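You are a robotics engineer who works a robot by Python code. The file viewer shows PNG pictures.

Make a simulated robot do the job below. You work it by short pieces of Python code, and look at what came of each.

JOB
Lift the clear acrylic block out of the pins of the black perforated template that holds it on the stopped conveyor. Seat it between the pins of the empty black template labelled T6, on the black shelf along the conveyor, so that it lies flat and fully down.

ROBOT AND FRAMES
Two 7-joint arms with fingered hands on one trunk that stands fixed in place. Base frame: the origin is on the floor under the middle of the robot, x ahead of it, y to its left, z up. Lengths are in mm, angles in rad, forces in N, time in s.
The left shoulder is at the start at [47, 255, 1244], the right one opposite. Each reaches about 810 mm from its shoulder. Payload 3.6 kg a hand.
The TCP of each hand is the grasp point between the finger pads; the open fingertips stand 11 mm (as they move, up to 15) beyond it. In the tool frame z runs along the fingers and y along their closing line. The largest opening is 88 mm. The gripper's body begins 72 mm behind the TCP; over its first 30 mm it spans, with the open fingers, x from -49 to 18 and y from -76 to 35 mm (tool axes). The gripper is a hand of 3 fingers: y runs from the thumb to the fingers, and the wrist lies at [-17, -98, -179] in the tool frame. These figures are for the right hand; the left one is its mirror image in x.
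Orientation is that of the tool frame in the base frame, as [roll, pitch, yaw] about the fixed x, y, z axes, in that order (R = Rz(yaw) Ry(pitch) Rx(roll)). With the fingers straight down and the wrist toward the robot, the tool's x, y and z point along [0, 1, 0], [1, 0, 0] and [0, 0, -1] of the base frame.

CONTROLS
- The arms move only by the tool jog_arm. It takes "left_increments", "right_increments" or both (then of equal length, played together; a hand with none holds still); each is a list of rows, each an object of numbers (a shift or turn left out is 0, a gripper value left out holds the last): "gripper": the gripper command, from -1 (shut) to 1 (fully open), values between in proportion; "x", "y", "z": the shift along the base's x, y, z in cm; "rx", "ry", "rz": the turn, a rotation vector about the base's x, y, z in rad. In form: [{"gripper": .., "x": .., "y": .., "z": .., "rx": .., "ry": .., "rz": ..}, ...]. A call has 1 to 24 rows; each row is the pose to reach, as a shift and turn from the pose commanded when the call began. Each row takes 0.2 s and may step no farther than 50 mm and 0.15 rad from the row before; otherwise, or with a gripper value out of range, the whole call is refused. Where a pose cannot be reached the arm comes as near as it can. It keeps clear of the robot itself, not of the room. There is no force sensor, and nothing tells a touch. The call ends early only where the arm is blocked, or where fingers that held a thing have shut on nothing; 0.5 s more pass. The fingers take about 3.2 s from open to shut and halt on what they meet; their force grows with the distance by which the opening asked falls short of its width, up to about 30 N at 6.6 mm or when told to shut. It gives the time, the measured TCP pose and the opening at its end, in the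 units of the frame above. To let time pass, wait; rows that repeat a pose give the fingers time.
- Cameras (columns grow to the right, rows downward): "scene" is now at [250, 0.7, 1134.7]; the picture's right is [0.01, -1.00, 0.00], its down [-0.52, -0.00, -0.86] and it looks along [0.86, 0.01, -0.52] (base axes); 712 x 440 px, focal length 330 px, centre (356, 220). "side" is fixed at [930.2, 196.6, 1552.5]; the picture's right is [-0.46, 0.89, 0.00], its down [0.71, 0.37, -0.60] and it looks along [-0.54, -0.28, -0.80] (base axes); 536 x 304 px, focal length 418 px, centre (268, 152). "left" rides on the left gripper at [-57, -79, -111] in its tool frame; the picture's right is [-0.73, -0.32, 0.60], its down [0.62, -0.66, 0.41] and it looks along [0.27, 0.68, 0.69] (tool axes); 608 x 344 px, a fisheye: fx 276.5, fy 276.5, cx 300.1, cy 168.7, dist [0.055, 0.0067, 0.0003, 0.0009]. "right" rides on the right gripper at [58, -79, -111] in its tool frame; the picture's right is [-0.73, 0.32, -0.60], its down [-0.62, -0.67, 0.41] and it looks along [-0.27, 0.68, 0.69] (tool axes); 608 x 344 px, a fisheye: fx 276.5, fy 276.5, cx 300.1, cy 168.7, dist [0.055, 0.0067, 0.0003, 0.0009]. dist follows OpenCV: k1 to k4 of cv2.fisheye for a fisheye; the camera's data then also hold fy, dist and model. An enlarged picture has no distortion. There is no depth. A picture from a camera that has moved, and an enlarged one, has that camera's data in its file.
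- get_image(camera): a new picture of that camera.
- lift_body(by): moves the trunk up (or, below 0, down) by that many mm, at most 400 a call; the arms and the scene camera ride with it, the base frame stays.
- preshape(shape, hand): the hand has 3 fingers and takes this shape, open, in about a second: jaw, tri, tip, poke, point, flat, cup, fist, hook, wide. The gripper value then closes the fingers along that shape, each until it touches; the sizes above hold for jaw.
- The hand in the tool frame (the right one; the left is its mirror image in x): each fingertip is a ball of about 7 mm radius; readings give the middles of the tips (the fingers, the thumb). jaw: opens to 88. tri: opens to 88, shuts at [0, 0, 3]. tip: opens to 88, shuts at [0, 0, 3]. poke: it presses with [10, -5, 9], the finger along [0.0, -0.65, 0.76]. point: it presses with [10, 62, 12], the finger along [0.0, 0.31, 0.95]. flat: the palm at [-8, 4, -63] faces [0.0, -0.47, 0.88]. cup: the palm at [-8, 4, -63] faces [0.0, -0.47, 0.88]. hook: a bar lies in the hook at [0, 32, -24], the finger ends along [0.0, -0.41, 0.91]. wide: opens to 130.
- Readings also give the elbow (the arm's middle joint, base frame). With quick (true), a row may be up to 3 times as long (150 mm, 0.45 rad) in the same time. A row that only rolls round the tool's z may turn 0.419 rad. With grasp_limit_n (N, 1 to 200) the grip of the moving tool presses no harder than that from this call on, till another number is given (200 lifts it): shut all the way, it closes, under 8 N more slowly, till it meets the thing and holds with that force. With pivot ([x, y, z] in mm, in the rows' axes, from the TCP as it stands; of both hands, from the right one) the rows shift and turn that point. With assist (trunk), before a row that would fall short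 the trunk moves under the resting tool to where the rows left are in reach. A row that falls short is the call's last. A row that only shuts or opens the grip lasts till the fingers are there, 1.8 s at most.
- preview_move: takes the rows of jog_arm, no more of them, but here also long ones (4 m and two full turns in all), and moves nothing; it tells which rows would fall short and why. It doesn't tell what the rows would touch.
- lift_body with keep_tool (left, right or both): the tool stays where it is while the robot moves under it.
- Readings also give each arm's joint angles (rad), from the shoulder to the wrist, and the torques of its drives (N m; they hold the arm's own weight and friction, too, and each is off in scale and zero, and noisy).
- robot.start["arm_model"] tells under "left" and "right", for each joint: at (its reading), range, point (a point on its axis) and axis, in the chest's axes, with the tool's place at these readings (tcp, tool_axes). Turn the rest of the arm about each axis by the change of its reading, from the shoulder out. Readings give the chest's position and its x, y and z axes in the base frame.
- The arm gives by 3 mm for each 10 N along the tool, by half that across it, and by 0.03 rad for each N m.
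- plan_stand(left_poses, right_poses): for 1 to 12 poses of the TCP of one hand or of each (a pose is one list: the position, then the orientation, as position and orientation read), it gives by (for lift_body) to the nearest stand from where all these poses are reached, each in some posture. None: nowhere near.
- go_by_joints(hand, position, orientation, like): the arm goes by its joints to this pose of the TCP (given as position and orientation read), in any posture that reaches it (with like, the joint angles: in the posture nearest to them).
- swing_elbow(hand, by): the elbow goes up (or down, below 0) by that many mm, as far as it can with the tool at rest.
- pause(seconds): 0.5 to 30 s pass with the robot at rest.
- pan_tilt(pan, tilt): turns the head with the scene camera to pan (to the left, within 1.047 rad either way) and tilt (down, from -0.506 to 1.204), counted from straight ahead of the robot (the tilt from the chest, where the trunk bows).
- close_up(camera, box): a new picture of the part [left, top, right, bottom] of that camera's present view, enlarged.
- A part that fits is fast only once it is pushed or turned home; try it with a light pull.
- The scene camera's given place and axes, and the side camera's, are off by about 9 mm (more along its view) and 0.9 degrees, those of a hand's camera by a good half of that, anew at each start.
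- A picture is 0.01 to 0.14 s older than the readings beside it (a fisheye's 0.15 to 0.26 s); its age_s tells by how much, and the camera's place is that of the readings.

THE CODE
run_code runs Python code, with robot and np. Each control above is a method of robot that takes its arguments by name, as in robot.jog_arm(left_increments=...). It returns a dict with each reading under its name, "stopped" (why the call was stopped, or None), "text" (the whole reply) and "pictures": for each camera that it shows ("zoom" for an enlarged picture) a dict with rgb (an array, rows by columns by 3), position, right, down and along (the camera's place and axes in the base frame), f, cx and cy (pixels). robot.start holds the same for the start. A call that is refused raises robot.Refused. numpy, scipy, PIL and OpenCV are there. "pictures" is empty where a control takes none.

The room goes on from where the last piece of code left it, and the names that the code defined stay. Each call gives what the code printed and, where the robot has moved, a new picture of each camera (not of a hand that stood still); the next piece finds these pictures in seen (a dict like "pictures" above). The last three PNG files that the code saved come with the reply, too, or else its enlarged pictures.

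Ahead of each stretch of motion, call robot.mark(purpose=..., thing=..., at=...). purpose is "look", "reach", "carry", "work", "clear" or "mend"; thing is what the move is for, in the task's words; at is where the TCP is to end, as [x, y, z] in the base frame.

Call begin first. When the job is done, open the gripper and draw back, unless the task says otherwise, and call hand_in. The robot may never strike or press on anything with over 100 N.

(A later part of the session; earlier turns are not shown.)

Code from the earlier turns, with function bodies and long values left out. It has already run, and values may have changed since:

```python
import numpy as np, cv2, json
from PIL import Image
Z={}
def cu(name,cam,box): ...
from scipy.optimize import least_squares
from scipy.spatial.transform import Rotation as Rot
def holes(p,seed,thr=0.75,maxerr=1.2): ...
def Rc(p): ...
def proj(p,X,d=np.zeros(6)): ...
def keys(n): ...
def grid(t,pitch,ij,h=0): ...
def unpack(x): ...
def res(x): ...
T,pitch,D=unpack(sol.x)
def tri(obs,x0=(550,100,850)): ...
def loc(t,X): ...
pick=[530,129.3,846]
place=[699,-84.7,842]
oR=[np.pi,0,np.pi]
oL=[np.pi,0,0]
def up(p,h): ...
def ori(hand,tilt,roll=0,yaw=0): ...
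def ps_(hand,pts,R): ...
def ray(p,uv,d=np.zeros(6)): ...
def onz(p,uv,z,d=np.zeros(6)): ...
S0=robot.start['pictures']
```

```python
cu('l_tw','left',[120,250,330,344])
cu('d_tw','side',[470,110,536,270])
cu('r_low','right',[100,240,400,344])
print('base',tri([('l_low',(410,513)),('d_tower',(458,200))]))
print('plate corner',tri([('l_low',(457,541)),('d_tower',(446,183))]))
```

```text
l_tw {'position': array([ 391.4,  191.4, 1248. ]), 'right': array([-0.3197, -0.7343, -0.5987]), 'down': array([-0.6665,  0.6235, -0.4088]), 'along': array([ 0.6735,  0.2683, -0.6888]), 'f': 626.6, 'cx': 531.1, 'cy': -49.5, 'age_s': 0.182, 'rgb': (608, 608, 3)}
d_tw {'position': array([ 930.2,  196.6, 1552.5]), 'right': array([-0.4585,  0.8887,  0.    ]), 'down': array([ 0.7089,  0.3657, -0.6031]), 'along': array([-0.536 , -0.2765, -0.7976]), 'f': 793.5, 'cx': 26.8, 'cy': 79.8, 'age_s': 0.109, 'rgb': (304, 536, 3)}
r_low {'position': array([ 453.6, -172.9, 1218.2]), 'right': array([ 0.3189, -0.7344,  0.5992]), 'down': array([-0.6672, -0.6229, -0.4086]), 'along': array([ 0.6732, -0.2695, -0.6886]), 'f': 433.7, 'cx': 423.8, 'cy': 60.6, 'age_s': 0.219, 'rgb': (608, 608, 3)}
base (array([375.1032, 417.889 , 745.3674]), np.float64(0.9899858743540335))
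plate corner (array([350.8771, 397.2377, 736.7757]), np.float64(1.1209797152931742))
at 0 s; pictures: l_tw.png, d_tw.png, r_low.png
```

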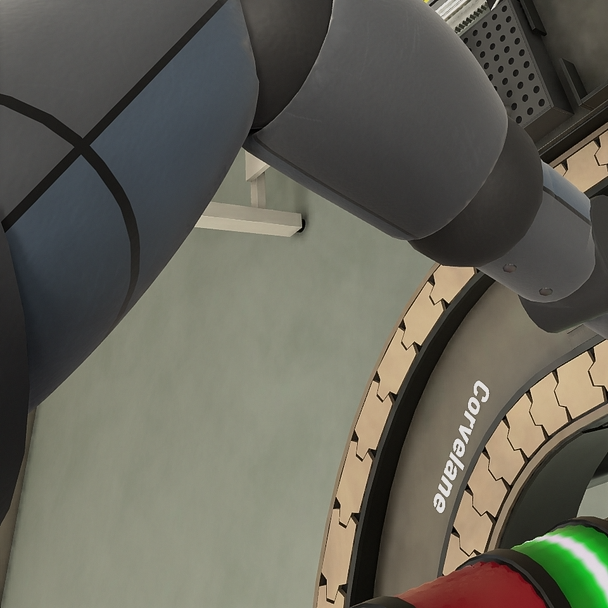

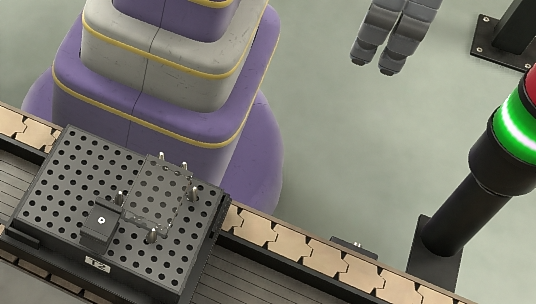

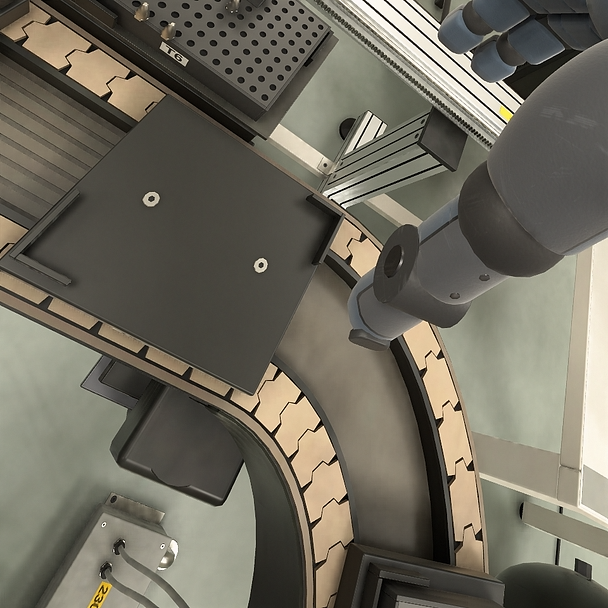

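```python
im=Z['l_low']['rgb'].copy();im=np.vstack([im,np.zeros((200,608,3),np.uint8)])
th=np.linspace(0,2*np.pi,60)
for z in (740,900,950,1000,1030,1060):
    P=proj(Z['l_low'],np.stack([375+30*np.cos(th),421+30*np.sin(th),z+0*th],-1),D['l'])
    cv2.polylines(im,[P.astype(np.int32)],True,(255,255,0),1);cv2.putText(im,str(z),tuple(P[0].astype(int)),0,.4,(0,255,255))
Image.fromarray(im).save('ov.png')
cu('d_right','side',[0,0,270,200])
AM=robot.start['arm_model']
def fk(hand,q,cp=None,ca=None):
    m=AM[hand];pts=np.array(m['point'],float);ax=np.array(m['axis'],float)
    P=np.vstack([pts,m['tcp']]);A=np.vstack([ax,m['tool_axes']])
    for i in range(7):
        R=Rot.from_rotvec(A[i]/np.linalg.norm(A[i])*(q[i]-m['at'][i])).as_matrix()
        P[i+1:]=(P[i+1:]-P[i])@R.T+P[i];A[i+1:]=A[i+1:]@R.T
    if cp is not None:
        C=np.array(ca).T;P=P@C.T+cp;A=A@C.T
    return P,A[7:].T,A[:7]
st=robot.start
for h in ('left','right'):
    P,R,A=fk(h,st[h+'_joint angles'],np.array(st['chest position']),st['chest axes']);print(P.round(0),R.round(2))
Image.fromarray(Z['d_right']['rgb']).save('d_right.png')
```

```text
d_right {'position': array([ 930.2,  196.6, 1552.5]), 'right': array([-0.4585,  0.8887,  0.    ]), 'down': array([ 0.7089,  0.3657, -0.6031]), 'along': array([-0.536 , -0.2765, -0.7976]), 'f': 634.8, 'cx': 407.4, 'cy': 231.0, 'age_s': 0.109, 'rgb': (304, 536, 3)}
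[[  47.  187. 1244.]
 [  47.  255. 1244.]
 [ 106.  312. 1198.]
 [ 264.  435. 1107.]
 [ 316.  387. 1172.]
 [ 369.  266. 1317.]
 [ 402.  267. 1273.]
 [ 467.  250. 1138.]] [[-0.  1.  0.]
 [ 1.  0.  0.]
 [ 0.  0. -1.]]
[[  47. -186. 1244.]
 [  47. -254. 1244.]
 [ 111. -300. 1193.]
 [ 281. -395. 1091.]
 [ 347. -353. 1148.]
 [ 431. -247. 1289.]
 [ 465. -247. 1246.]
 [ 530. -230. 1111.]] [[-0.  1.  0.]
 [ 1.  0.  0.]
 [ 0.  0. -1.]]
at 0 s; pictures: ov.png, d_right.png
```

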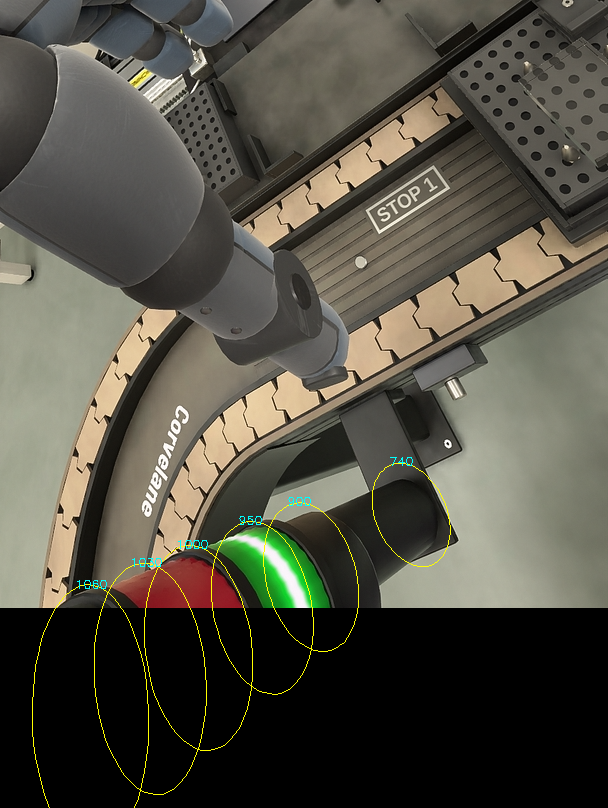

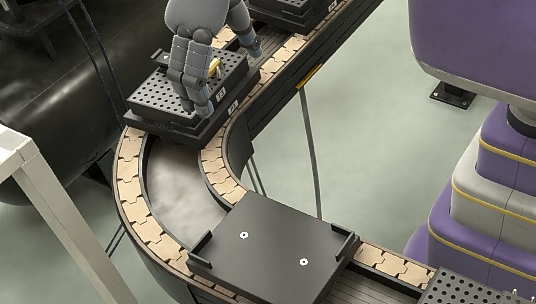

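```python
def row(p0,R0,p,R,g=None):
    d=(np.array(p,float)-np.array(p0))/10;rv=(R*R0.inv()).as_rotvec()
    r=dict(x=float(d[0]),y=float(d[1]),z=float(d[2]),rx=float(rv[0]),ry=float(rv[1]),rz=float(rv[2]))
    if g is not None:r['gripper']=float(g)
    return r
pR0=np.array(st['right_position']);RR0=Rot.from_euler('xyz',st['right_orientation'])
pL0=np.array(st['left_position']);RL0=Rot.from_euler('xyz',st['left_orientation'])
for h in ('left','right'):
    q=np.array(AM[h]['at']);ds=[]
    for e in (0.035,.2,.4,.6,.8,1,1.5,2,2.5):
        q[3]=e;P,_,_=fk(h,q);ds.append(np.linalg.norm(P[5]-P[1]).round())
    print(ds)
for tilt in (0,15,30):
    R=ori('left',tilt)
    r=robot.preview_move(left_increments=[row(pL0,RL0,up(pick,60),R),row(pL0,RL0,pick,R),row(pL0,RL0,up(place,50),R),row(pL0,RL0,place,R)]);print('L',tilt,r['text'])
    R=ori('right',tilt)
    r=robot.preview_move(right_increments=[row(pR0,RR0,up(pick,60),R),row(pR0,RR0,pick,R),row(pR0,RR0,up(place,50),R),row(pR0,RR0,place,R)]);print('R',tilt,r['text'])
```

```text
[np.float64(601.0), np.float64(603.0), np.float64(600.0), np.float64(590.0), np.float64(575.0), np.float64(555.0), np.float64(479.0), np.float64(374.0), np.float64(246.0)]
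[np.float64(601.0), np.float64(603.0), np.float64(600.0), np.float64(591.0), np.float64(575.0), np.float64(555.0), np.float64(479.0), np.float64(374.0), np.float64(246.0)]
L 0 left hand would fall short: row 3, 4 (row 3: the arm is stretched; short by 175.0 mm and 0.0 rad; the last pose is in reach with the trunk moved by -350.0 mm; with assist the robot looks for a place from which the rows are in reach)
left fingertips at the last pose, as now bent (base frame): [[688.0, -135.0, 841.0], [708.0, -135.0, 841.0], [698.0, -33.0, 843.0]]
R 0 right hand would fall short: row 2, 3, 4 (row 2: joint 2 at its end (1 is at the shoulder); short by 30.0 mm and 0.0 rad; the last pose is in reach with the trunk moved by -350.0 mm; with assist the robot looks for a place from which the rows are in reach)
right fingertips at the last pose, as now bent (base frame): [[688.0, -34.0, 841.0], [708.0, -34.0, 841.0], [698.0, -136.0, 843.0]]
L 15 left hand would fall short: row 3, 4 (row 3: the arm is stretched; short by 111.0 mm and 0.0 rad; the last pose is in reach with the trunk moved by -350.0 mm; with assist the robot looks for a place from which the rows are in reach)
left fingertips at the last pose, as now bent (base frame): [[689.0, -135.0, 838.0], [708.0, -135.0, 844.0], [698.0, -33.0, 843.0]]
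R 15 right hand would fall short: row 3, 4 (row 3: the arm is stretched; short by 110.0 mm and 0.0 rad; the last pose is in reach with the trunk moved by -250.0 mm; with assist the robot looks for a place from which the rows are in reach)
right fingertips at the last pose, as now bent (base frame): [[689.0, -34.0, 838.0], [708.0, -34.0, 843.0], [698.0, -136.0, 843.0]]
L 30 left hand would fall short: row 3, 4 (row 3: the arm is stretched; short by 62.0 mm and 0.0 rad; the last pose is in reach with the trunk moved by -250.0 mm; with assist the robot looks for a place from which the rows are in reach)
left fingertips at the last pose, as now bent (base frame): [[690.0, -135.0, 836.0], [708.0, -135.0, 846.0], [698.0, -33.0, 843.0]]
R 30 right hand would fall short: row 3, 4 (row 3: the arm is stretched; short by 12.0 mm and 0.0 rad; the last pose is in reach with the trunk moved by -150.0 mm; with assist the robot looks for a place from which the rows are in reach)
right fingertips at the last pose, as now bent (base frame): [[691.0, -34.0, 836.0], [708.0, -34.0, 846.0], [698.0, -136.0, 843.0]]
at 0 s; pictures: scene, side
```

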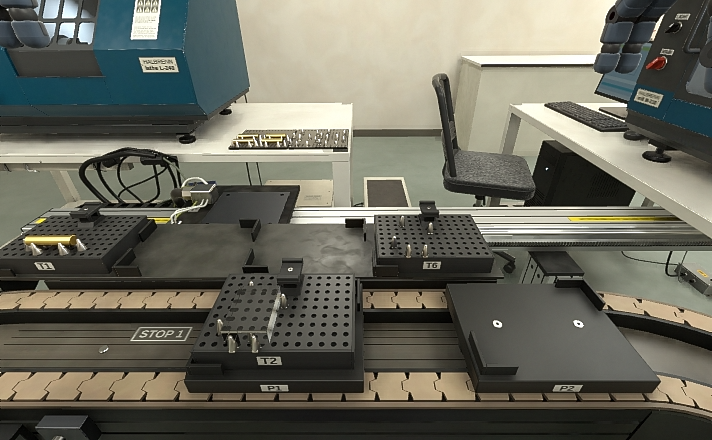

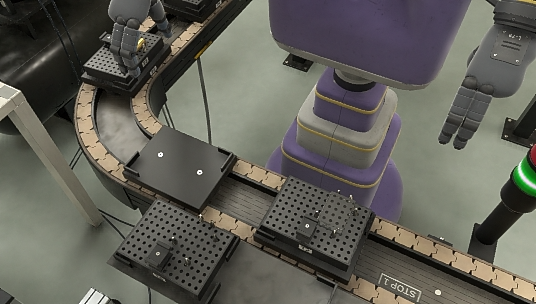

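```python
import re,time
WR=np.array([-17,-98,-179.]);WL=np.array([17,-98,-179.])
def probe(w):
    # hand in line with the arm
    d=np.array(w)-np.array([100,-255,1000.]);el=np.arctan2(d[2],d[0])
    R=Rot.from_rotvec([0,-(np.radians(61)+el),0])*RR0
    p=np.array(w)-R.apply(WR)
    t=robot.preview_move(right_increments=[row(pR0,RR0,p,R)])['text']
    m=re.search(r'trunk moved by (-?[\d.]+)',t)
    return float(m.group(1)) if m else (0 if 'fall short' not in t else None)
t0=time.time()
for z in (1000,800):
    print(z,[(x,probe([x,-255,z])) for x in range(560,900,20)],time.time()-t0)
```

```text
1000 [(560, 0), (580, 0), (600, 0), (620, -150.0), (640, -150.0), (660, -200.0), (680, -250.0), (700, -300.0), (720, -350.0), (740, -300.0), (760, -350.0), (780, None), (800, None), (820, None), (840, None), (860, None), (880, None)] 9.692185878753662
800 [(560, -150.0), (580, -200.0), (600, -200.0), (620, -250.0), (640, -250.0), (660, -250.0), (680, -300.0), (700, -300.0), (720, -350.0), (740, -300.0), (760, -350.0), (780, -350.0), (800, None), (820, None), (840, None), (860, None), (880, None)] 21.5413556098938
at 0 s; pictures: scene, side
```

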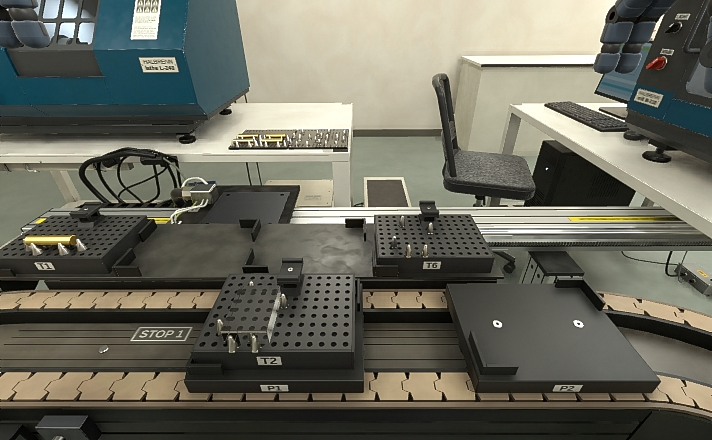

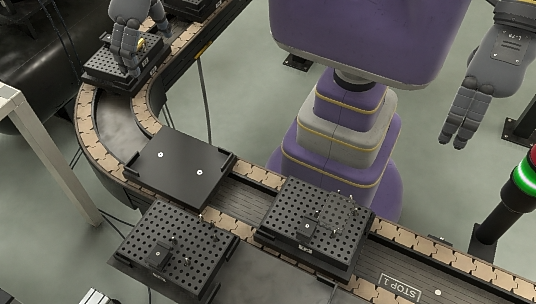

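```python
def chest(by):
    sx=np.interp(-by,[0,150,200,250,300,350],[47,92,110,132,157,185])
    a=np.arcsin((sx-16)/420)
    return np.array([sx-16,0.5,1244.6+by]),Rot.from_rotvec([0,a,0]).as_matrix().T
def ik(hand,p,R,q0,cp,ca,ey=None):
    rg=np.array(AM[hand]['range']);q0=np.clip(q0,rg[:,0]+1e-3,rg[:,1]-1e-3)
    def rr(q):
        P,Rm,_=fk(hand,q,cp,ca)
        r=[(P[7]-p),200*(Rot.from_matrix(Rm)*R.inv()).as_rotvec(),0.5*(q-q0)]
        if ey is not None: r.append([0.05*(P[3,1]-ey)])
        return np.concatenate(r)
    s=least_squares(rr,q0,bounds=(rg[:,0],rg[:,1]));return s.x,np.linalg.norm(s.fun[:6]),fk(hand,s.x,cp,ca)[0]
def towerdist(P):
    pts=np.vstack([np.linspace(P[a],P[b],20) for a,b in ((1,3),(3,5),(5,7))])
    d=np.hypot(np.hypot(pts[:,0]-375,pts[:,1]-421),np.maximum(pts[:,2]-1040,0));return d.min()-30
RLt=Rot.from_rotvec([0,0,np.radians(25)])*Rot.from_rotvec([0,-np.radians(35),0])*RL0
wL=np.array([385,262,1275.]);pLt=wL-RLt.apply(WL);print(pLt,'cam',pLt+RLt.apply([-57,-79,-111]))
q,e,P=ik('left',pLt,RLt,np.array(st['left_joint angles']),*chest(0),ey=295);qLt=q
for by in (0,-60,-120,-180,-230,-260):
    q,e,P=ik('left',pLt+[0,0,by],RLt,q,*chest(by));print(by,q.round(2),round(e,1),P[3].round(),towerdist(P).round())
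for ey in (330,370,410,450):
    q2,e,P=ik('left',pLt+[0,0,-230],RLt,q,*chest(-230),ey=ey);print(ey,q2.round(2),round(e,1),P[3].round(),towerdist(P).round())
print('right')
Rg=ori('right',12)
pre=np.array([515,129.3,1150.])
q=np.array(st['right_joint angles'])
from scipy.spatial.transform import Slerp
sl=Slerp([0,1],Rot.concatenate([RR0,Rg]))
for s in np.linspace(0,1,6):
    q,e,P=ik('right',pR0+(pre-pR0)*s,sl(s),q,*chest(0));print(round(s,1),q.round(2),round(e,1),P[3].round())
for by in (-60,-120,-180,-230):
    q,e,P=ik('right',pre+[0,0,by],Rg,q,*chest(by));print(by,q.round(2),round(e,1),P[3].round())
for p in (pick,up(pick,60),[615,22,905],up(place,60),place):
    q,e,P=ik('right',np.array(p),Rg,q,*chest(-230));print(p,q.round(2),round(e,1),P[3].round())
print(robot.preview_move(left_increments=[row(pL0,RL0,pLt,RLt)],right_increments=[row(pR0,RR0,pre,Rg)])['text'])
```

```text
[ 557.772   323.8294 1184.1102] cam [ 465.6325  217.9538 1230.0629]
0 [ 0.73  0.14 -0.06  2.14 -0.33 -1.62  0.26] 0.0 [ 259.  296. 1017.] 133.0
-60 [ 0.75  0.14 -0.06  2.21 -0.33 -1.66  0.25] 0.0 [271. 297. 951.] 121.0
-120 [ 0.77  0.14 -0.05  2.28 -0.33 -1.7   0.23] 0.0 [284. 298. 886.] 117.0
-180 [ 0.79  0.14 -0.05  2.35 -0.33 -1.75  0.21] 0.0 [299. 299. 821.] 113.0
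-230 [ 0.83  0.15 -0.04  2.43 -0.33 -1.81  0.19] 0.0 [314. 300. 767.] 106.0
-260 [ 0.85  0.15 -0.04  2.48 -0.33 -1.84  0.18] 0.0 [325. 300. 735.] 100.0
330 [ 0.83  0.25 -0.09  2.43 -0.27 -1.84  0.3 ] 0.0 [313. 330. 773.] 80.0
370 [ 0.85  0.39 -0.16  2.43 -0.18 -1.87  0.46] 0.0 [310. 370. 787.] 53.0
410 [ 0.89  0.54 -0.25  2.43 -0.09 -1.9   0.63] 0.0 [306. 410. 809.] 36.0
450 [ 0.95  0.71 -0.37  2.43  0.03 -1.9   0.82] 0.0 [301. 449. 841.] 26.0
right
0.0 [ 0.97  0.51 -0.47  1.93  0.59 -1.88  0.6 ] 0.0 [ 282. -394. 1090.]
0.2 [ 1.03  0.41 -0.56  1.91  0.66 -1.81  0.44] 0.0 [ 301. -363. 1095.]
0.4 [ 1.09  0.29 -0.64  1.83  0.74 -1.73  0.26] 0.0 [ 319. -326. 1106.]
0.6 [ 1.17  0.15 -0.7   1.69  0.83 -1.65  0.03] 0.0 [ 334. -282. 1122.]
0.8 [ 1.26 -0.01 -0.75  1.47  0.93 -1.57 -0.24] 0.0 [ 344. -230. 1147.]
1.0 [ 1.37 -0.21 -0.76  1.14  1.04 -1.51 -0.58] 0.0 [ 342. -168. 1184.]
-60 [ 1.38 -0.2  -0.77  1.24  1.02 -1.54 -0.52] 0.0 [ 359. -172. 1113.]
-120 [ 1.39 -0.19 -0.77  1.33  1.   -1.58 -0.46] 0.0 [ 375. -174. 1043.]
-180 [ 1.41 -0.19 -0.78  1.42  0.98 -1.61 -0.41] 0.0 [ 392. -175.  973.]
-230 [ 1.43 -0.19 -0.78  1.51  0.97 -1.65 -0.35] 0.0 [ 410. -175.  914.]
[530, 129.3, 846] [ 1.3  -0.14 -0.85  1.49  0.91 -1.52 -0.43] 0.0 [ 397. -188.  874.]
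[530, 129.3, 906] [ 1.42 -0.18 -0.79  1.46  0.96 -1.61 -0.4 ] 0.0 [ 409. -177.  910.]
[615, 22, 905] [ 1.45  0.01 -0.65  1.33  1.09 -1.62 -0.69] 0.0 [ 422. -240.  919.]
[699, -84.7, 902] [ 1.58  0.11 -0.57  0.91  1.18 -1.61 -1.08] 0.0 [ 431. -273.  959.]
[699, -84.7, 842] [ 1.46  0.13 -0.59  0.95  1.16 -1.53 -1.12] 0.0 [ 423. -278.  923.]
every row is in reach
left fingertips at the last pose, as now bent (base frame): [[600.0, 334.0, 1213.0], [592.0, 352.0, 1213.0], [519.0, 307.0, 1156.0]]
right fingertips at the last pose, as now bent (base frame): [[505.0, 180.0, 1147.0], [524.0, 180.0, 1151.0], [514.0, 78.0, 1151.0]]
at 0 s; pictures: scene, side
```

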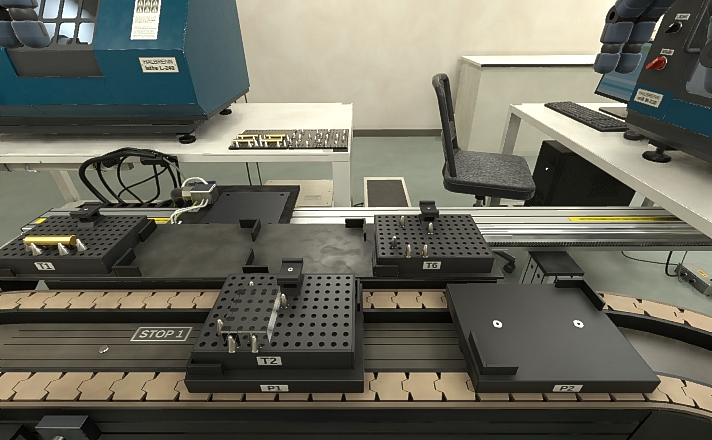

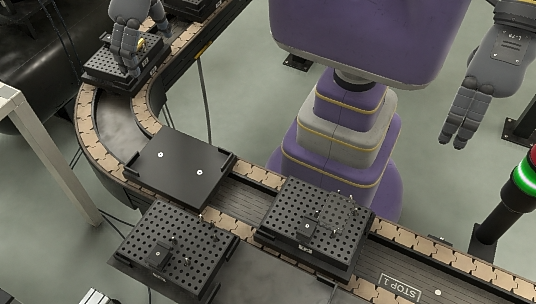

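```python
print('sensor',tri([('l_low',(458,396)),('d_tower',(397,204))]))
RLt=Rot.from_rotvec([0,0,np.radians(32)])*Rot.from_rotvec([0,-np.radians(35),0])*RL0
wL=np.array([392,268,1255.]);pLt=wL-RLt.apply(WL);print(pLt,'cam',pLt+RLt.apply([-57,-79,-111]))
q,e,P=ik('left',pLt,RLt,np.array(st['left_joint angles']),*chest(0),ey=300);qLt=q
for by in (0,-120,-230):
    q,e,P=ik('left',pLt+[0,0,by],RLt,q,*chest(by));print(by,q.round(2),round(e,1),P[3].round(),towerdist(P).round())
dm=[towerdist(fk('left',np.array(st['left_joint angles'])*(1-s)+qLt*s,*chest(0))[0]) for s in np.linspace(0,1,11)];print(np.round(dm))
assert min(dm)>85
robot.mark(purpose='clear',thing='idle left arm, tucked in away from the signal tower before the trunk sinks',at=[float(v) for v in pLt])
last=robot.go_by_joints(hand='left',position=[float(v) for v in pLt],orientation=[float(v) for v in RLt.as_euler('xyz')],like=[float(v) for v in qLt])
print(last['text'])
```

```text
sensor (array([423.7829, 339.6805, 748.2097]), np.float64(0.9672303446380965))
[ 555.9491  350.4242 1164.1102] cam [ 477.3993  234.1087 1210.0629]
0 [ 0.68  0.15 -0.05  2.12 -0.43 -1.58  0.33] 0.0 [ 247.  301. 1007.] 130.0
-120 [ 0.71  0.16 -0.04  2.26 -0.42 -1.66  0.29] 0.0 [269. 303. 875.] 113.0
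-230 [ 0.75  0.17 -0.03  2.41 -0.42 -1.75  0.25] 0.0 [296. 305. 755.] 106.0
[101.  92.  87.  85.  86.  90.  96. 104. 113. 122. 130.]
Traceback (most recent call last):
  File "code18", line 9, in <module>
    assert min(dm)>85
           ^^^^^^^^^^
AssertionError
at 0 s; pictures: none, as the robot has not moved
```

```python
p=cu('l_tw2','left',[70,324,300,344])
im=p['rgb'].copy()
for z in (950,1030,1060):
    P=proj(p,np.stack([375+30*np.cos(th),421+30*np.sin(th),z+0*th],-1),D['l'])
    cv2.polylines(im,[P.astype(np.int32)],True,(255,255,0),1);cv2.putText(im,str(z),tuple(P[0].astype(int)),0,.4,(0,255,255))
Image.fromarray(im).save('ov.png')
```

```text
l_tw2 {'position': array([ 391.4,  191.4, 1248. ]), 'right': array([-0.3197, -0.7343, -0.5987]), 'down': array([-0.6665,  0.6235, -0.4088]), 'along': array([ 0.6735,  0.2683, -0.6888]), 'f': 506.1, 'cx': 608.1, 'cy': -83.6, 'age_s': 0.182, 'rgb': (608, 608, 3)}
at 0 s; pictures: l_tw2.png, ov.png
```

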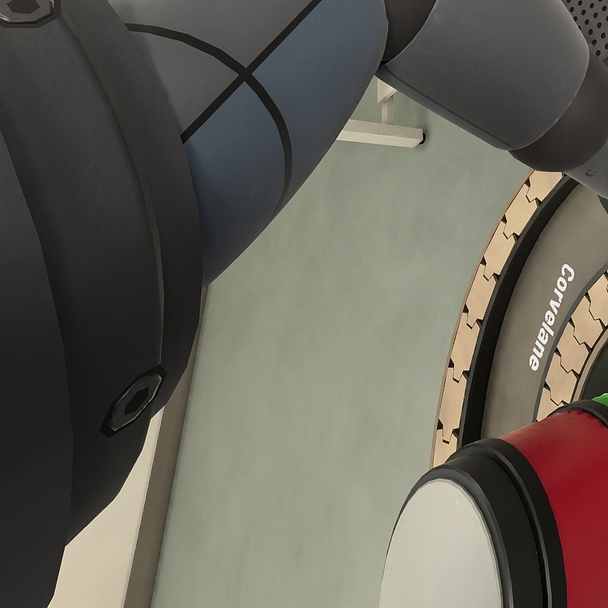

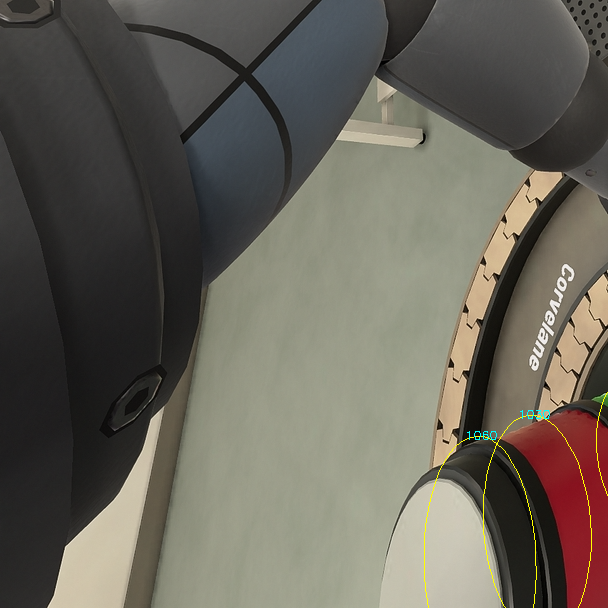

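```python
def towerdist(P):
    pts=np.vstack([np.linspace(P[a],P[b],30) for a,b in ((1,3),(3,5),(5,7))])
    d=np.hypot(np.maximum(np.hypot(pts[:,0]-375,pts[:,1]-421)-30,0),np.maximum(pts[:,2]-1075,0));return d.min()
qL0=np.array(st['left_joint angles'])
for w,ey in (([392,268,1255.],300),([380,260,1255.],290),([375,255,1230.],285),([375,255,1210.],285),([375,262,1220.],275)):
    pp=np.array(w)-RLt.apply(WL)
    q1,e,P=ik('left',pp,RLt,qL0,*chest(0),ey=ey)
    q,e2,P2_=ik('left',pp+[0,0,-230],RLt,q1,*chest(-230))
    print(w,q1.round(2),P[3].round(),np.round([towerdist(fk('left',qL0*(1-s)+q1*s,*chest(0))[0]) for s in np.linspace(0,1,11)]),q.round(2),round(e2,1),P2_[3].round(),towerdist(P2_).round(),pp.round())
```

```text
[392, 268, 1255.0] [ 0.68  0.15 -0.05  2.12 -0.43 -1.58  0.33] [ 247.  301. 1007.] [ 87.  80.  77.  76.  79.  84.  91. 100. 108. 116. 124.] [ 0.75  0.17 -0.03  2.41 -0.42 -1.75  0.25] 0.0 [296. 306. 755.] 106.0 [ 556.  350. 1164.]
[380, 260, 1255.0] [ 0.66  0.12 -0.06  2.17 -0.46 -1.6   0.3 ] [ 243.  291. 1002.] [ 87.  80.  77.  77.  81.  88.  97. 106. 116. 126. 135.] [ 0.74  0.13 -0.04  2.46 -0.46 -1.77  0.22] 0.0 [293. 294. 751.] 116.0 [ 544.  342. 1164.]
[375, 255, 1230.0] [ 0.57  0.1  -0.06  2.19 -0.49 -1.55  0.33] [222. 286. 986.] [ 87.  80.  78.  79.  85.  94. 104. 114. 124. 134. 143.] [ 0.64  0.11 -0.05  2.47 -0.49 -1.7   0.25] 0.0 [266. 288. 734.] 118.0 [ 539.  337. 1139.]
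[375, 255, 1210.0] [ 0.52  0.1  -0.06  2.18 -0.49 -1.5   0.37] [207. 286. 976.] [ 87.  80.  78.  81.  87.  96. 107. 117. 127. 136. 143.] [ 0.56  0.11 -0.05  2.47 -0.5  -1.63  0.3 ] 0.0 [244. 288. 724.] 118.0 [ 539.  337. 1119.]
[375, 262, 1220.0] [ 0.54  0.07 -0.02  2.18 -0.49 -1.49  0.3 ] [214. 276. 980.] [ 87.  80.  78.  81.  87.  97. 107. 118. 128. 137. 144.] [ 0.6   0.07 -0.    2.47 -0.48 -1.63  0.22] 0.0 [254. 278. 728.] 112.0 [ 539.  344. 1129.]
at 0 s; pictures: none, as the robot has not moved
```

```python
RLt=Rot.from_rotvec([0,0,np.radians(38)])*Rot.from_rotvec([0,-np.radians(35),0])*RL0
pLt=np.array([385,260,1230.])-RLt.apply(WL)
qLt,e,P=ik('left',pLt,RLt,qL0,*chest(0),ey=295)
dm=[towerdist(fk('left',qL0*(1-s)+qLt*s,*chest(0))[0]) for s in np.linspace(0,1,11)];print(np.round(dm),e)
assert min(dm)>75 and e<1
robot.mark(purpose='clear',thing='idle left arm, tucked in away from the signal tower before the trunk sinks',at=[float(v) for v in pLt])
last=robot.go_by_joints(hand='left',position=[float(v) for v in pLt],orientation=[float(v) for v in RLt.as_euler('xyz')],like=[float(v) for v in qLt])
print(last['text'])
```

```text
[ 87.  80.  78.  79.  83.  90.  98. 108. 117. 125. 133.] 0.0019740810852969686
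clock: 3.0
left_position: [539.2, 358.2, 1139.2]
left_orientation: [2.54, 0.002, 2.234]
left_gripper_width: 87.8
left_shape: jaw
left_fingertips: [[-9.9, 51.0, 3.0], [9.7, 50.5, 2.9], [-0.6, -50.7, 1.4]]
left_joint angles: [1.318, 1.005, -1.232, 2.161, 0.187, -1.815, 1.497]
left_joint torques: [11.27, 1.42, 5.64, 0.32, -0.7, -0.09, 0.0]
left_elbow: [230.9, 504.0, 1192.7]
right_position: [533.4, -229.9, 1107.5]
right_orientation: [3.141, 0.001, 1.572]
right_gripper_width: 87.7
right_shape: jaw
right_fingertips: [[9.7, 50.9, 3.2], [-9.8, 51.9, 3.0], [-0.1, -50.9, 1.2]]
right_joint angles: [0.967, 0.508, -0.469, 1.941, 0.595, -1.888, 0.611]
right_joint torques: [13.91, 2.1, 4.32, 2.16, -0.15, 0.35, 0.06]
right_elbow: [281.8, -391.7, 1088.9]
trunk travel left (down, up): [-387.0, 370.0]
chest position: [30.8, 0.4, 1245.2]
chest axes: [[0.9973, 0.0, -0.0729], [0.0, 1.0, -0.0003], [0.0729, 0.0003, 0.9973]]
head pan, tilt: [0.007, 0.541]
at 3 s; pictures: scene, left, side
```

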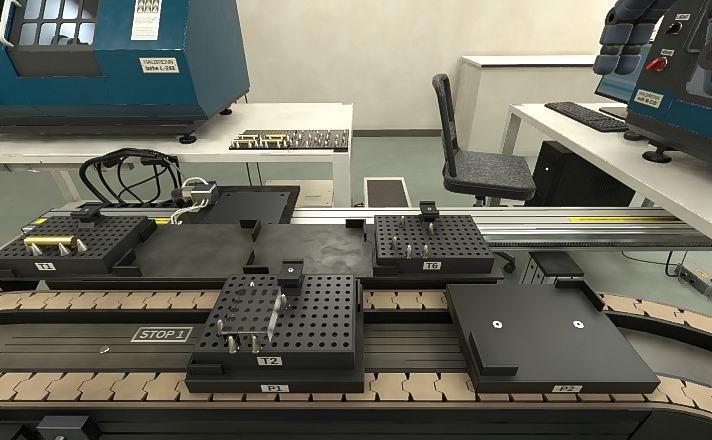

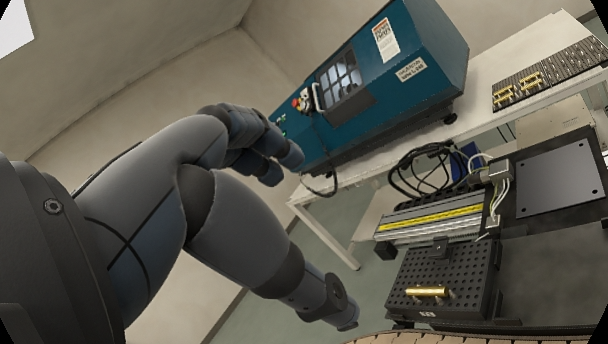

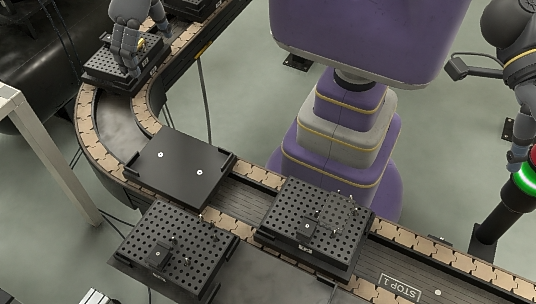

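```python
qn=np.array(last['left_joint angles']);dm=[]
for ey in (500,470,440,400,360,320,290):
    qn,e,P=ik('left',pLt,RLt,qn,*chest(0),ey=ey)
    q2,e2,P2_=ik('left',pLt+[0,0,-230],RLt,qn,*chest(-230))
    dm.append(towerdist(P));print(ey,qn.round(2),P[3].round(),towerdist(P).round(),'| low',P2_[3].round(),towerdist(P2_).round())
assert min(dm)>80
robot.mark(purpose='clear',thing='idle left elbow, tucked in away from the signal tower before the trunk sinks',at=[float(v) for v in pLt])
last=robot.swing_elbow(hand='left',by=-205)
print(last['text'])
```

```text
500 [ 1.26  0.99 -1.16  2.15  0.15 -1.81  1.46] [ 232.  500. 1182.] 137.0 | low [274. 522. 946.] 24.0
470 [ 0.9   0.82 -0.71  2.15 -0.06 -1.83  1.16] [ 229.  471. 1108.] 99.0 | low [271. 491. 869.] 32.0
440 [ 0.77  0.68 -0.51  2.15 -0.19 -1.8   0.97] [ 228.  440. 1068.] 86.0 | low [270. 458. 823.] 42.0
400 [ 0.68  0.52 -0.34  2.15 -0.32 -1.75  0.77] [ 227.  400. 1033.] 90.0 | low [269. 413. 784.] 59.0
360 [ 0.63  0.36 -0.22  2.15 -0.42 -1.69  0.62] [ 227.  360. 1010.] 104.0 | low [269. 369. 759.] 80.0
320 [ 0.6   0.22 -0.12  2.15 -0.51 -1.62  0.48] [227. 320. 996.] 122.0 | low [269. 326. 743.] 105.0
290 [ 0.59  0.12 -0.06  2.15 -0.56 -1.57  0.38] [227. 290. 990.] 136.0 | low [269. 293. 737.] 111.0
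clock: 5.5
left_position: [539.6, 358.3, 1139.5]
left_orientation: [2.533, 0.0, 2.232]
left_gripper_width: 87.8
left_shape: jaw
left_fingertips: [[-9.9, 51.0, 3.0], [9.7, 50.5, 2.9], [-0.6, -50.7, 1.4]]
left_joint angles: [0.593, 0.168, -0.086, 2.161, -0.534, -1.602, 0.419]
left_joint torques: [10.06, 1.54, 0.62, 3.13, -0.32, 0.65, 0.12]
left_elbow: [226.2, 303.7, 993.8]
right_position: [533.4, -230.2, 1107.4]
right_orientation: [3.141, 0.001, 1.572]
right_gripper_width: 87.7
right_shape: jaw
right_fingertips: [[9.7, 50.9, 3.2], [-9.8, 51.9, 3.0], [-0.1, -50.9, 1.2]]
right_joint angles: [0.969, 0.508, -0.469, 1.941, 0.595, -1.89, 0.611]
right_joint torques: [13.3, 1.83, 4.35, 2.08, -0.13, 0.39, 0.06]
right_elbow: [283.1, -393.7, 1094.6]
trunk travel left (down, up): [-387.0, 370.0]
chest position: [31.2, 0.4, 1244.0]
chest axes: [[0.9973, 0.0001, -0.0734], [-0.0001, 1.0, 0.0], [0.0734, 0.0, 0.9973]]
head pan, tilt: [0.007, 0.541]
at 6 s; pictures: scene, side
```

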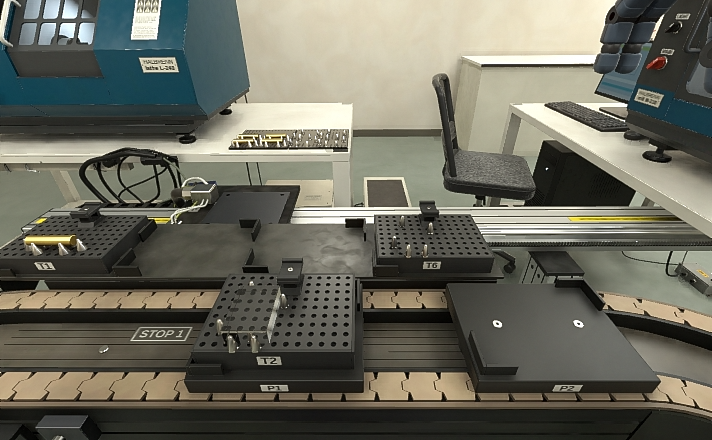

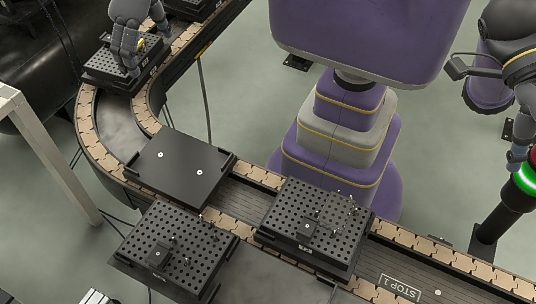

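```python
def ease(n): 
    s=np.arange(1,n+1)/n;return s*s*(3-2*s)
cmd={'p':pR0.copy(),'R':RR0}
def go(p,R=None,n=8,g=None,g0=None,**kw):
    p=np.array(p,float);R=cmd['R'] if R is None else R
    sl=Slerp([0,1],Rot.concatenate([cmd['R'],R]))
    rows=[row(cmd['p'],cmd['R'],cmd['p']+(p-cmd['p'])*s,sl(min(s,1)),None if g is None else (g if g0 is None else g0+(g-g0)*s)) for s in ease(n)]
    t=robot.preview_move(right_increments=rows)['text']
    assert 'every row is in reach' in t,t
    r=robot.jog_arm(right_increments=rows,**kw)
    cmd['p']=p;cmd['R']=R
    return r
def show(r): print(r['stopped'],*[f'{k}: {r[k]}' for k in ('clock','right_position','right_orientation','right_gripper_width','right_fingertips','right_joint angles','right_joint torques','right_elbow','left_position','left_elbow','chest position','chest axes')],sep='\n')
Rg=Rot.from_rotvec([0,0,T['T2'][3]])*ori('right',12)
pre=np.array([518,129.3,1145.])
robot.mark(purpose='reach',thing='clear acrylic block',at=[518,129.3,1145])
last=go(pre,Rg,n=18,g=0.62,g0=1.0);show(last)
```

```text
None
clock: 10.2
right_position: [516.6, 128.7, 1146.9]
right_orientation: [-3.141, 0.207, 3.134]
right_gripper_width: 70.2
right_fingertips: [[10.4, 43.8, 4.4], [-10.3, 43.0, 4.6], [-0.3, -44.1, 2.0]]
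right_joint angles: [1.531, -0.086, -1.079, 1.157, 1.34, -1.307, -0.48]
right_joint torques: [15.72, -0.31, 5.46, 1.71, 0.11, 0.33, 0.1]
right_elbow: [353.5, -201.3, 1222.0]
left_position: [540.4, 359.2, 1139.2]
left_elbow: [226.2, 303.7, 993.8]
chest position: [30.9, 0.9, 1242.3]
chest axes: [[0.9973, 0.0, -0.0737], [0.0, 1.0, -0.0007], [0.0737, 0.0007, 0.9973]]
at 10 s; pictures: scene, right, side
```

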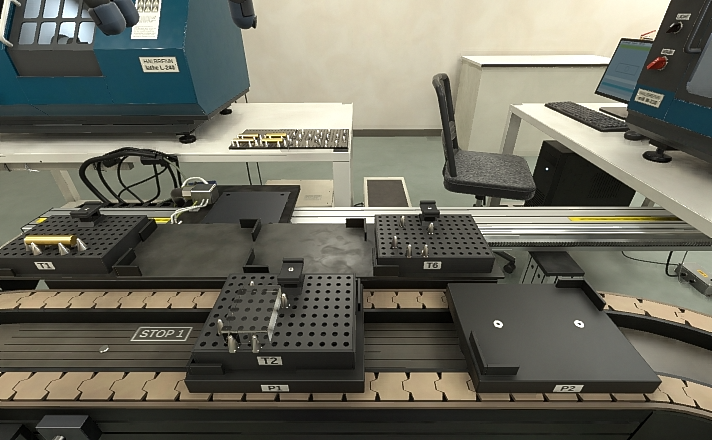

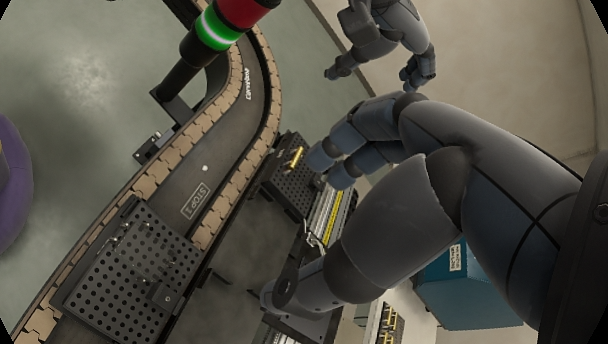

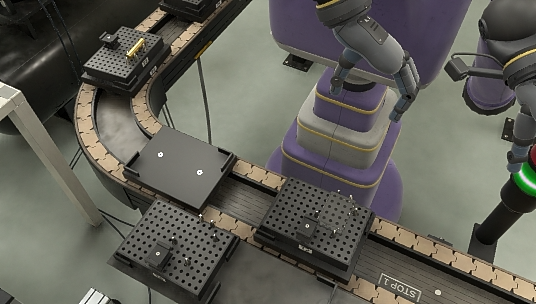

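```python
POSE={}
def addview(name,cam,box,r=None):
    p=cu(name,cam,box);POSE[name]=r
    t=T[name[2:4]]
    ks=[(0,0),(0,12),(8,0),(8,12)]
    uv=proj(p,grid(t,pitch,ks),D[name[0]])
    im=p['rgb'].copy()
    for u in proj(p,grid(t,pitch,[(i,j) for i in range(9) for j in range(13)]),D[name[0]]):
        if np.abs(u).max()<3000: cv2.circle(im,(int(round(u[0])),int(round(u[1]))),1,(255,0,0),-1)
    Image.fromarray(im).save(name+'.png')
    return list(zip(ks,[tuple(u) for u in uv]))
sd1=addview('r_T2_1','right',[55,195,210,344],last)
cu('d_hand1','side',[315,40,430,130]);POSE['d_hand1']=last
robot.mark(purpose='reach',thing='clear acrylic block',at=[518,129.3,915])
last=robot.lift_body(by=-120);show(last)
PL=fk('left',last['left_joint angles'],np.array(last['chest position']),last['chest axes'])[0];print('tower',towerdist(PL))
if last['stopped'] is None and last['left_elbow'][1]<335 and abs(last['right_position'][2]-1026)<12 and abs(last['right_position'][0]-517)<10 and last['chest position'][0]<80:
    last=robot.lift_body(by=-110);show(last)
    PL=fk('left',last['left_joint angles'],np.array(last['chest position']),last['chest axes'])[0];print('tower',towerdist(PL))
```

```text
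r_T2_1 {'position': array([ 436.5,   50.4, 1244.3]), 'right': array([0.5975, 0.315 , 0.7374]), 'down': array([ 0.6901, -0.6703, -0.2728]), 'along': array([ 0.4084,  0.6718, -0.618 ]), 'f': 611.6, 'cx': 813.6, 'cy': -17.3, 'age_s': 0.213, 'rgb': (608, 608, 3)}
d_hand1 {'position': array([ 930.2,  196.6, 1552.5]), 'right': array([-0.4585,  0.8887,  0.    ]), 'down': array([ 0.7089,  0.3657, -0.6031]), 'along': array([-0.536 , -0.2765, -0.7976]), 'f': 1410.6, 'cx': -85.0, 'cy': 378.3, 'age_s': 0.104, 'rgb': (304, 536, 3)}
None
clock: 12.2
right_position: [515.5, 128.5, 1028.6]
right_orientation: [3.141, 0.209, 3.133]
right_gripper_width: 70.1
right_fingertips: [[10.4, 43.8, 4.4], [-10.3, 43.0, 4.6], [-0.3, -44.1, 2.0]]
right_joint angles: [1.45, -0.141, -0.866, 1.34, 1.093, -1.506, -0.412]
right_joint torques: [14.86, -1.18, 4.57, 2.03, 0.17, 0.49, 0.03]
right_elbow: [381.9, -190.9, 1054.0]
left_position: [538.3, 359.2, 1019.8]
left_elbow: [247.5, 223.5, 860.5]
chest position: [65.3, 1.0, 1125.7]
chest axes: [[0.9869, -0.0001, -0.1614], [0.0, 1.0, -0.0006], [0.1614, 0.0006, 0.9869]]
tower 108.32920722277575
None
clock: 14.1
right_position: [516.4, 129.6, 918.5]
right_orientation: [-3.138, 0.213, 3.139]
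right_gripper_width: 70.1
right_fingertips: [[10.4, 43.8, 4.4], [-10.3, 43.0, 4.6], [-0.3, -44.1, 2.0]]
right_joint angles: [1.482, -0.157, -0.829, 1.539, 1.011, -1.618, -0.302]
right_joint torques: [14.02, -1.96, 4.45, 1.95, 0.1, 0.5, 0.03]
right_elbow: [416.3, -185.4, 919.0]
left_position: [538.9, 358.2, 909.4]
left_elbow: [275.3, 163.6, 752.1]
chest position: [109.2, 0.5, 1014.4]
chest axes: [[0.9612, -0.0001, -0.276], [0.0, 1.0, -0.0005], [0.276, 0.0005, 0.9612]]
tower 108.36703021256986
at 14 s; pictures: scene, right, left, side, r_T2_1.png, d_hand1.png
```

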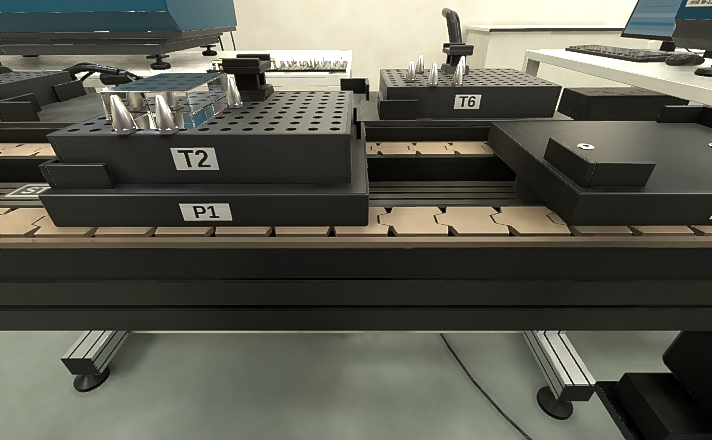

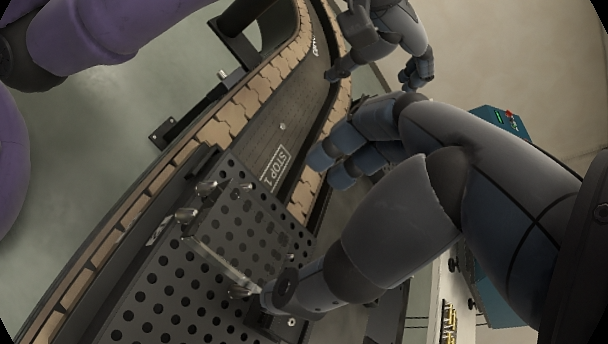

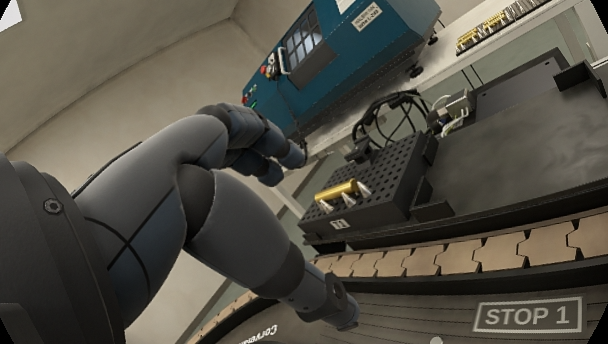

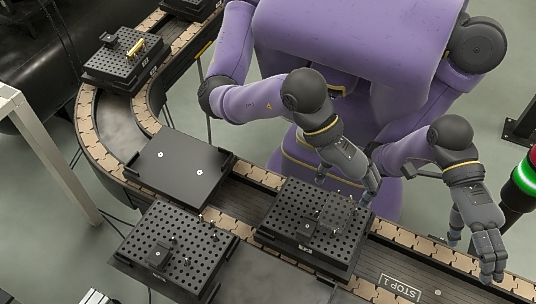

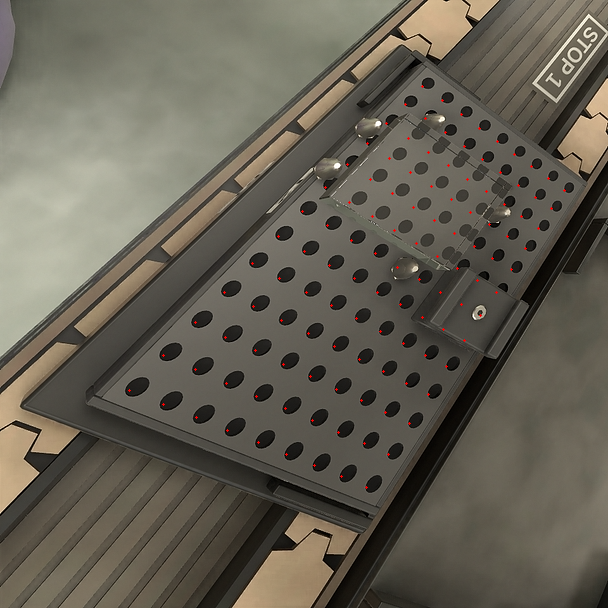

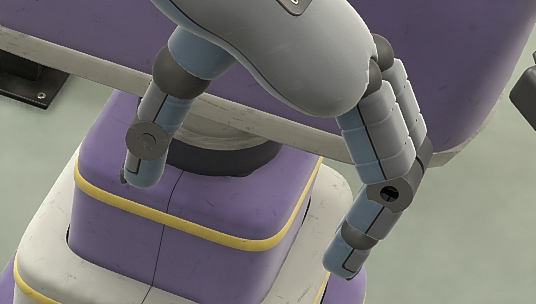

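```python
sd2=addview('r_T2_2','right',[110,140,320,344],last)
sd3=addview('s_T2_2','scene',[40,40,360,150],last)
sd4=addview('s_T6_2','scene',[370,30,570,125],last)
```

```text
r_T2_2 {'position': array([ 435.6,   49.4, 1013.6]), 'right': array([0.5928, 0.3176, 0.7401]), 'down': array([ 0.6939, -0.6677, -0.2693]), 'along': array([ 0.4087,  0.6732, -0.6162]), 'f': 612.8, 'cx': 558.0, 'cy': 83.2, 'age_s': 0.203, 'rgb': (608, 608, 3)}
s_T2_2 {'position': array([289.2,   1.1, 884.4]), 'right': array([ 0.0069, -1.    ,  0.0005]), 'down': array([-0.518 , -0.004 , -0.8554]), 'along': array([ 0.8553,  0.0057, -0.518 ]), 'f': 735.0, 'cx': 703.1, 'cy': 489.5, 'age_s': 0.081, 'rgb': (440, 712, 3)}
s_T6_2 {'position': array([289.2,   1.1, 884.4]), 'right': array([ 0.0069, -1.    ,  0.0005]), 'down': array([-0.518 , -0.004 , -0.8554]), 'along': array([ 0.8553,  0.0057, -0.518 ]), 'f': 1175.9, 'cx': -49.8, 'cy': 727.3, 'age_s': 0.081, 'rgb': (440, 712, 3)}
at 14 s; pictures: r_T2_2.png, s_T2_2.png, s_T6_2.png
```

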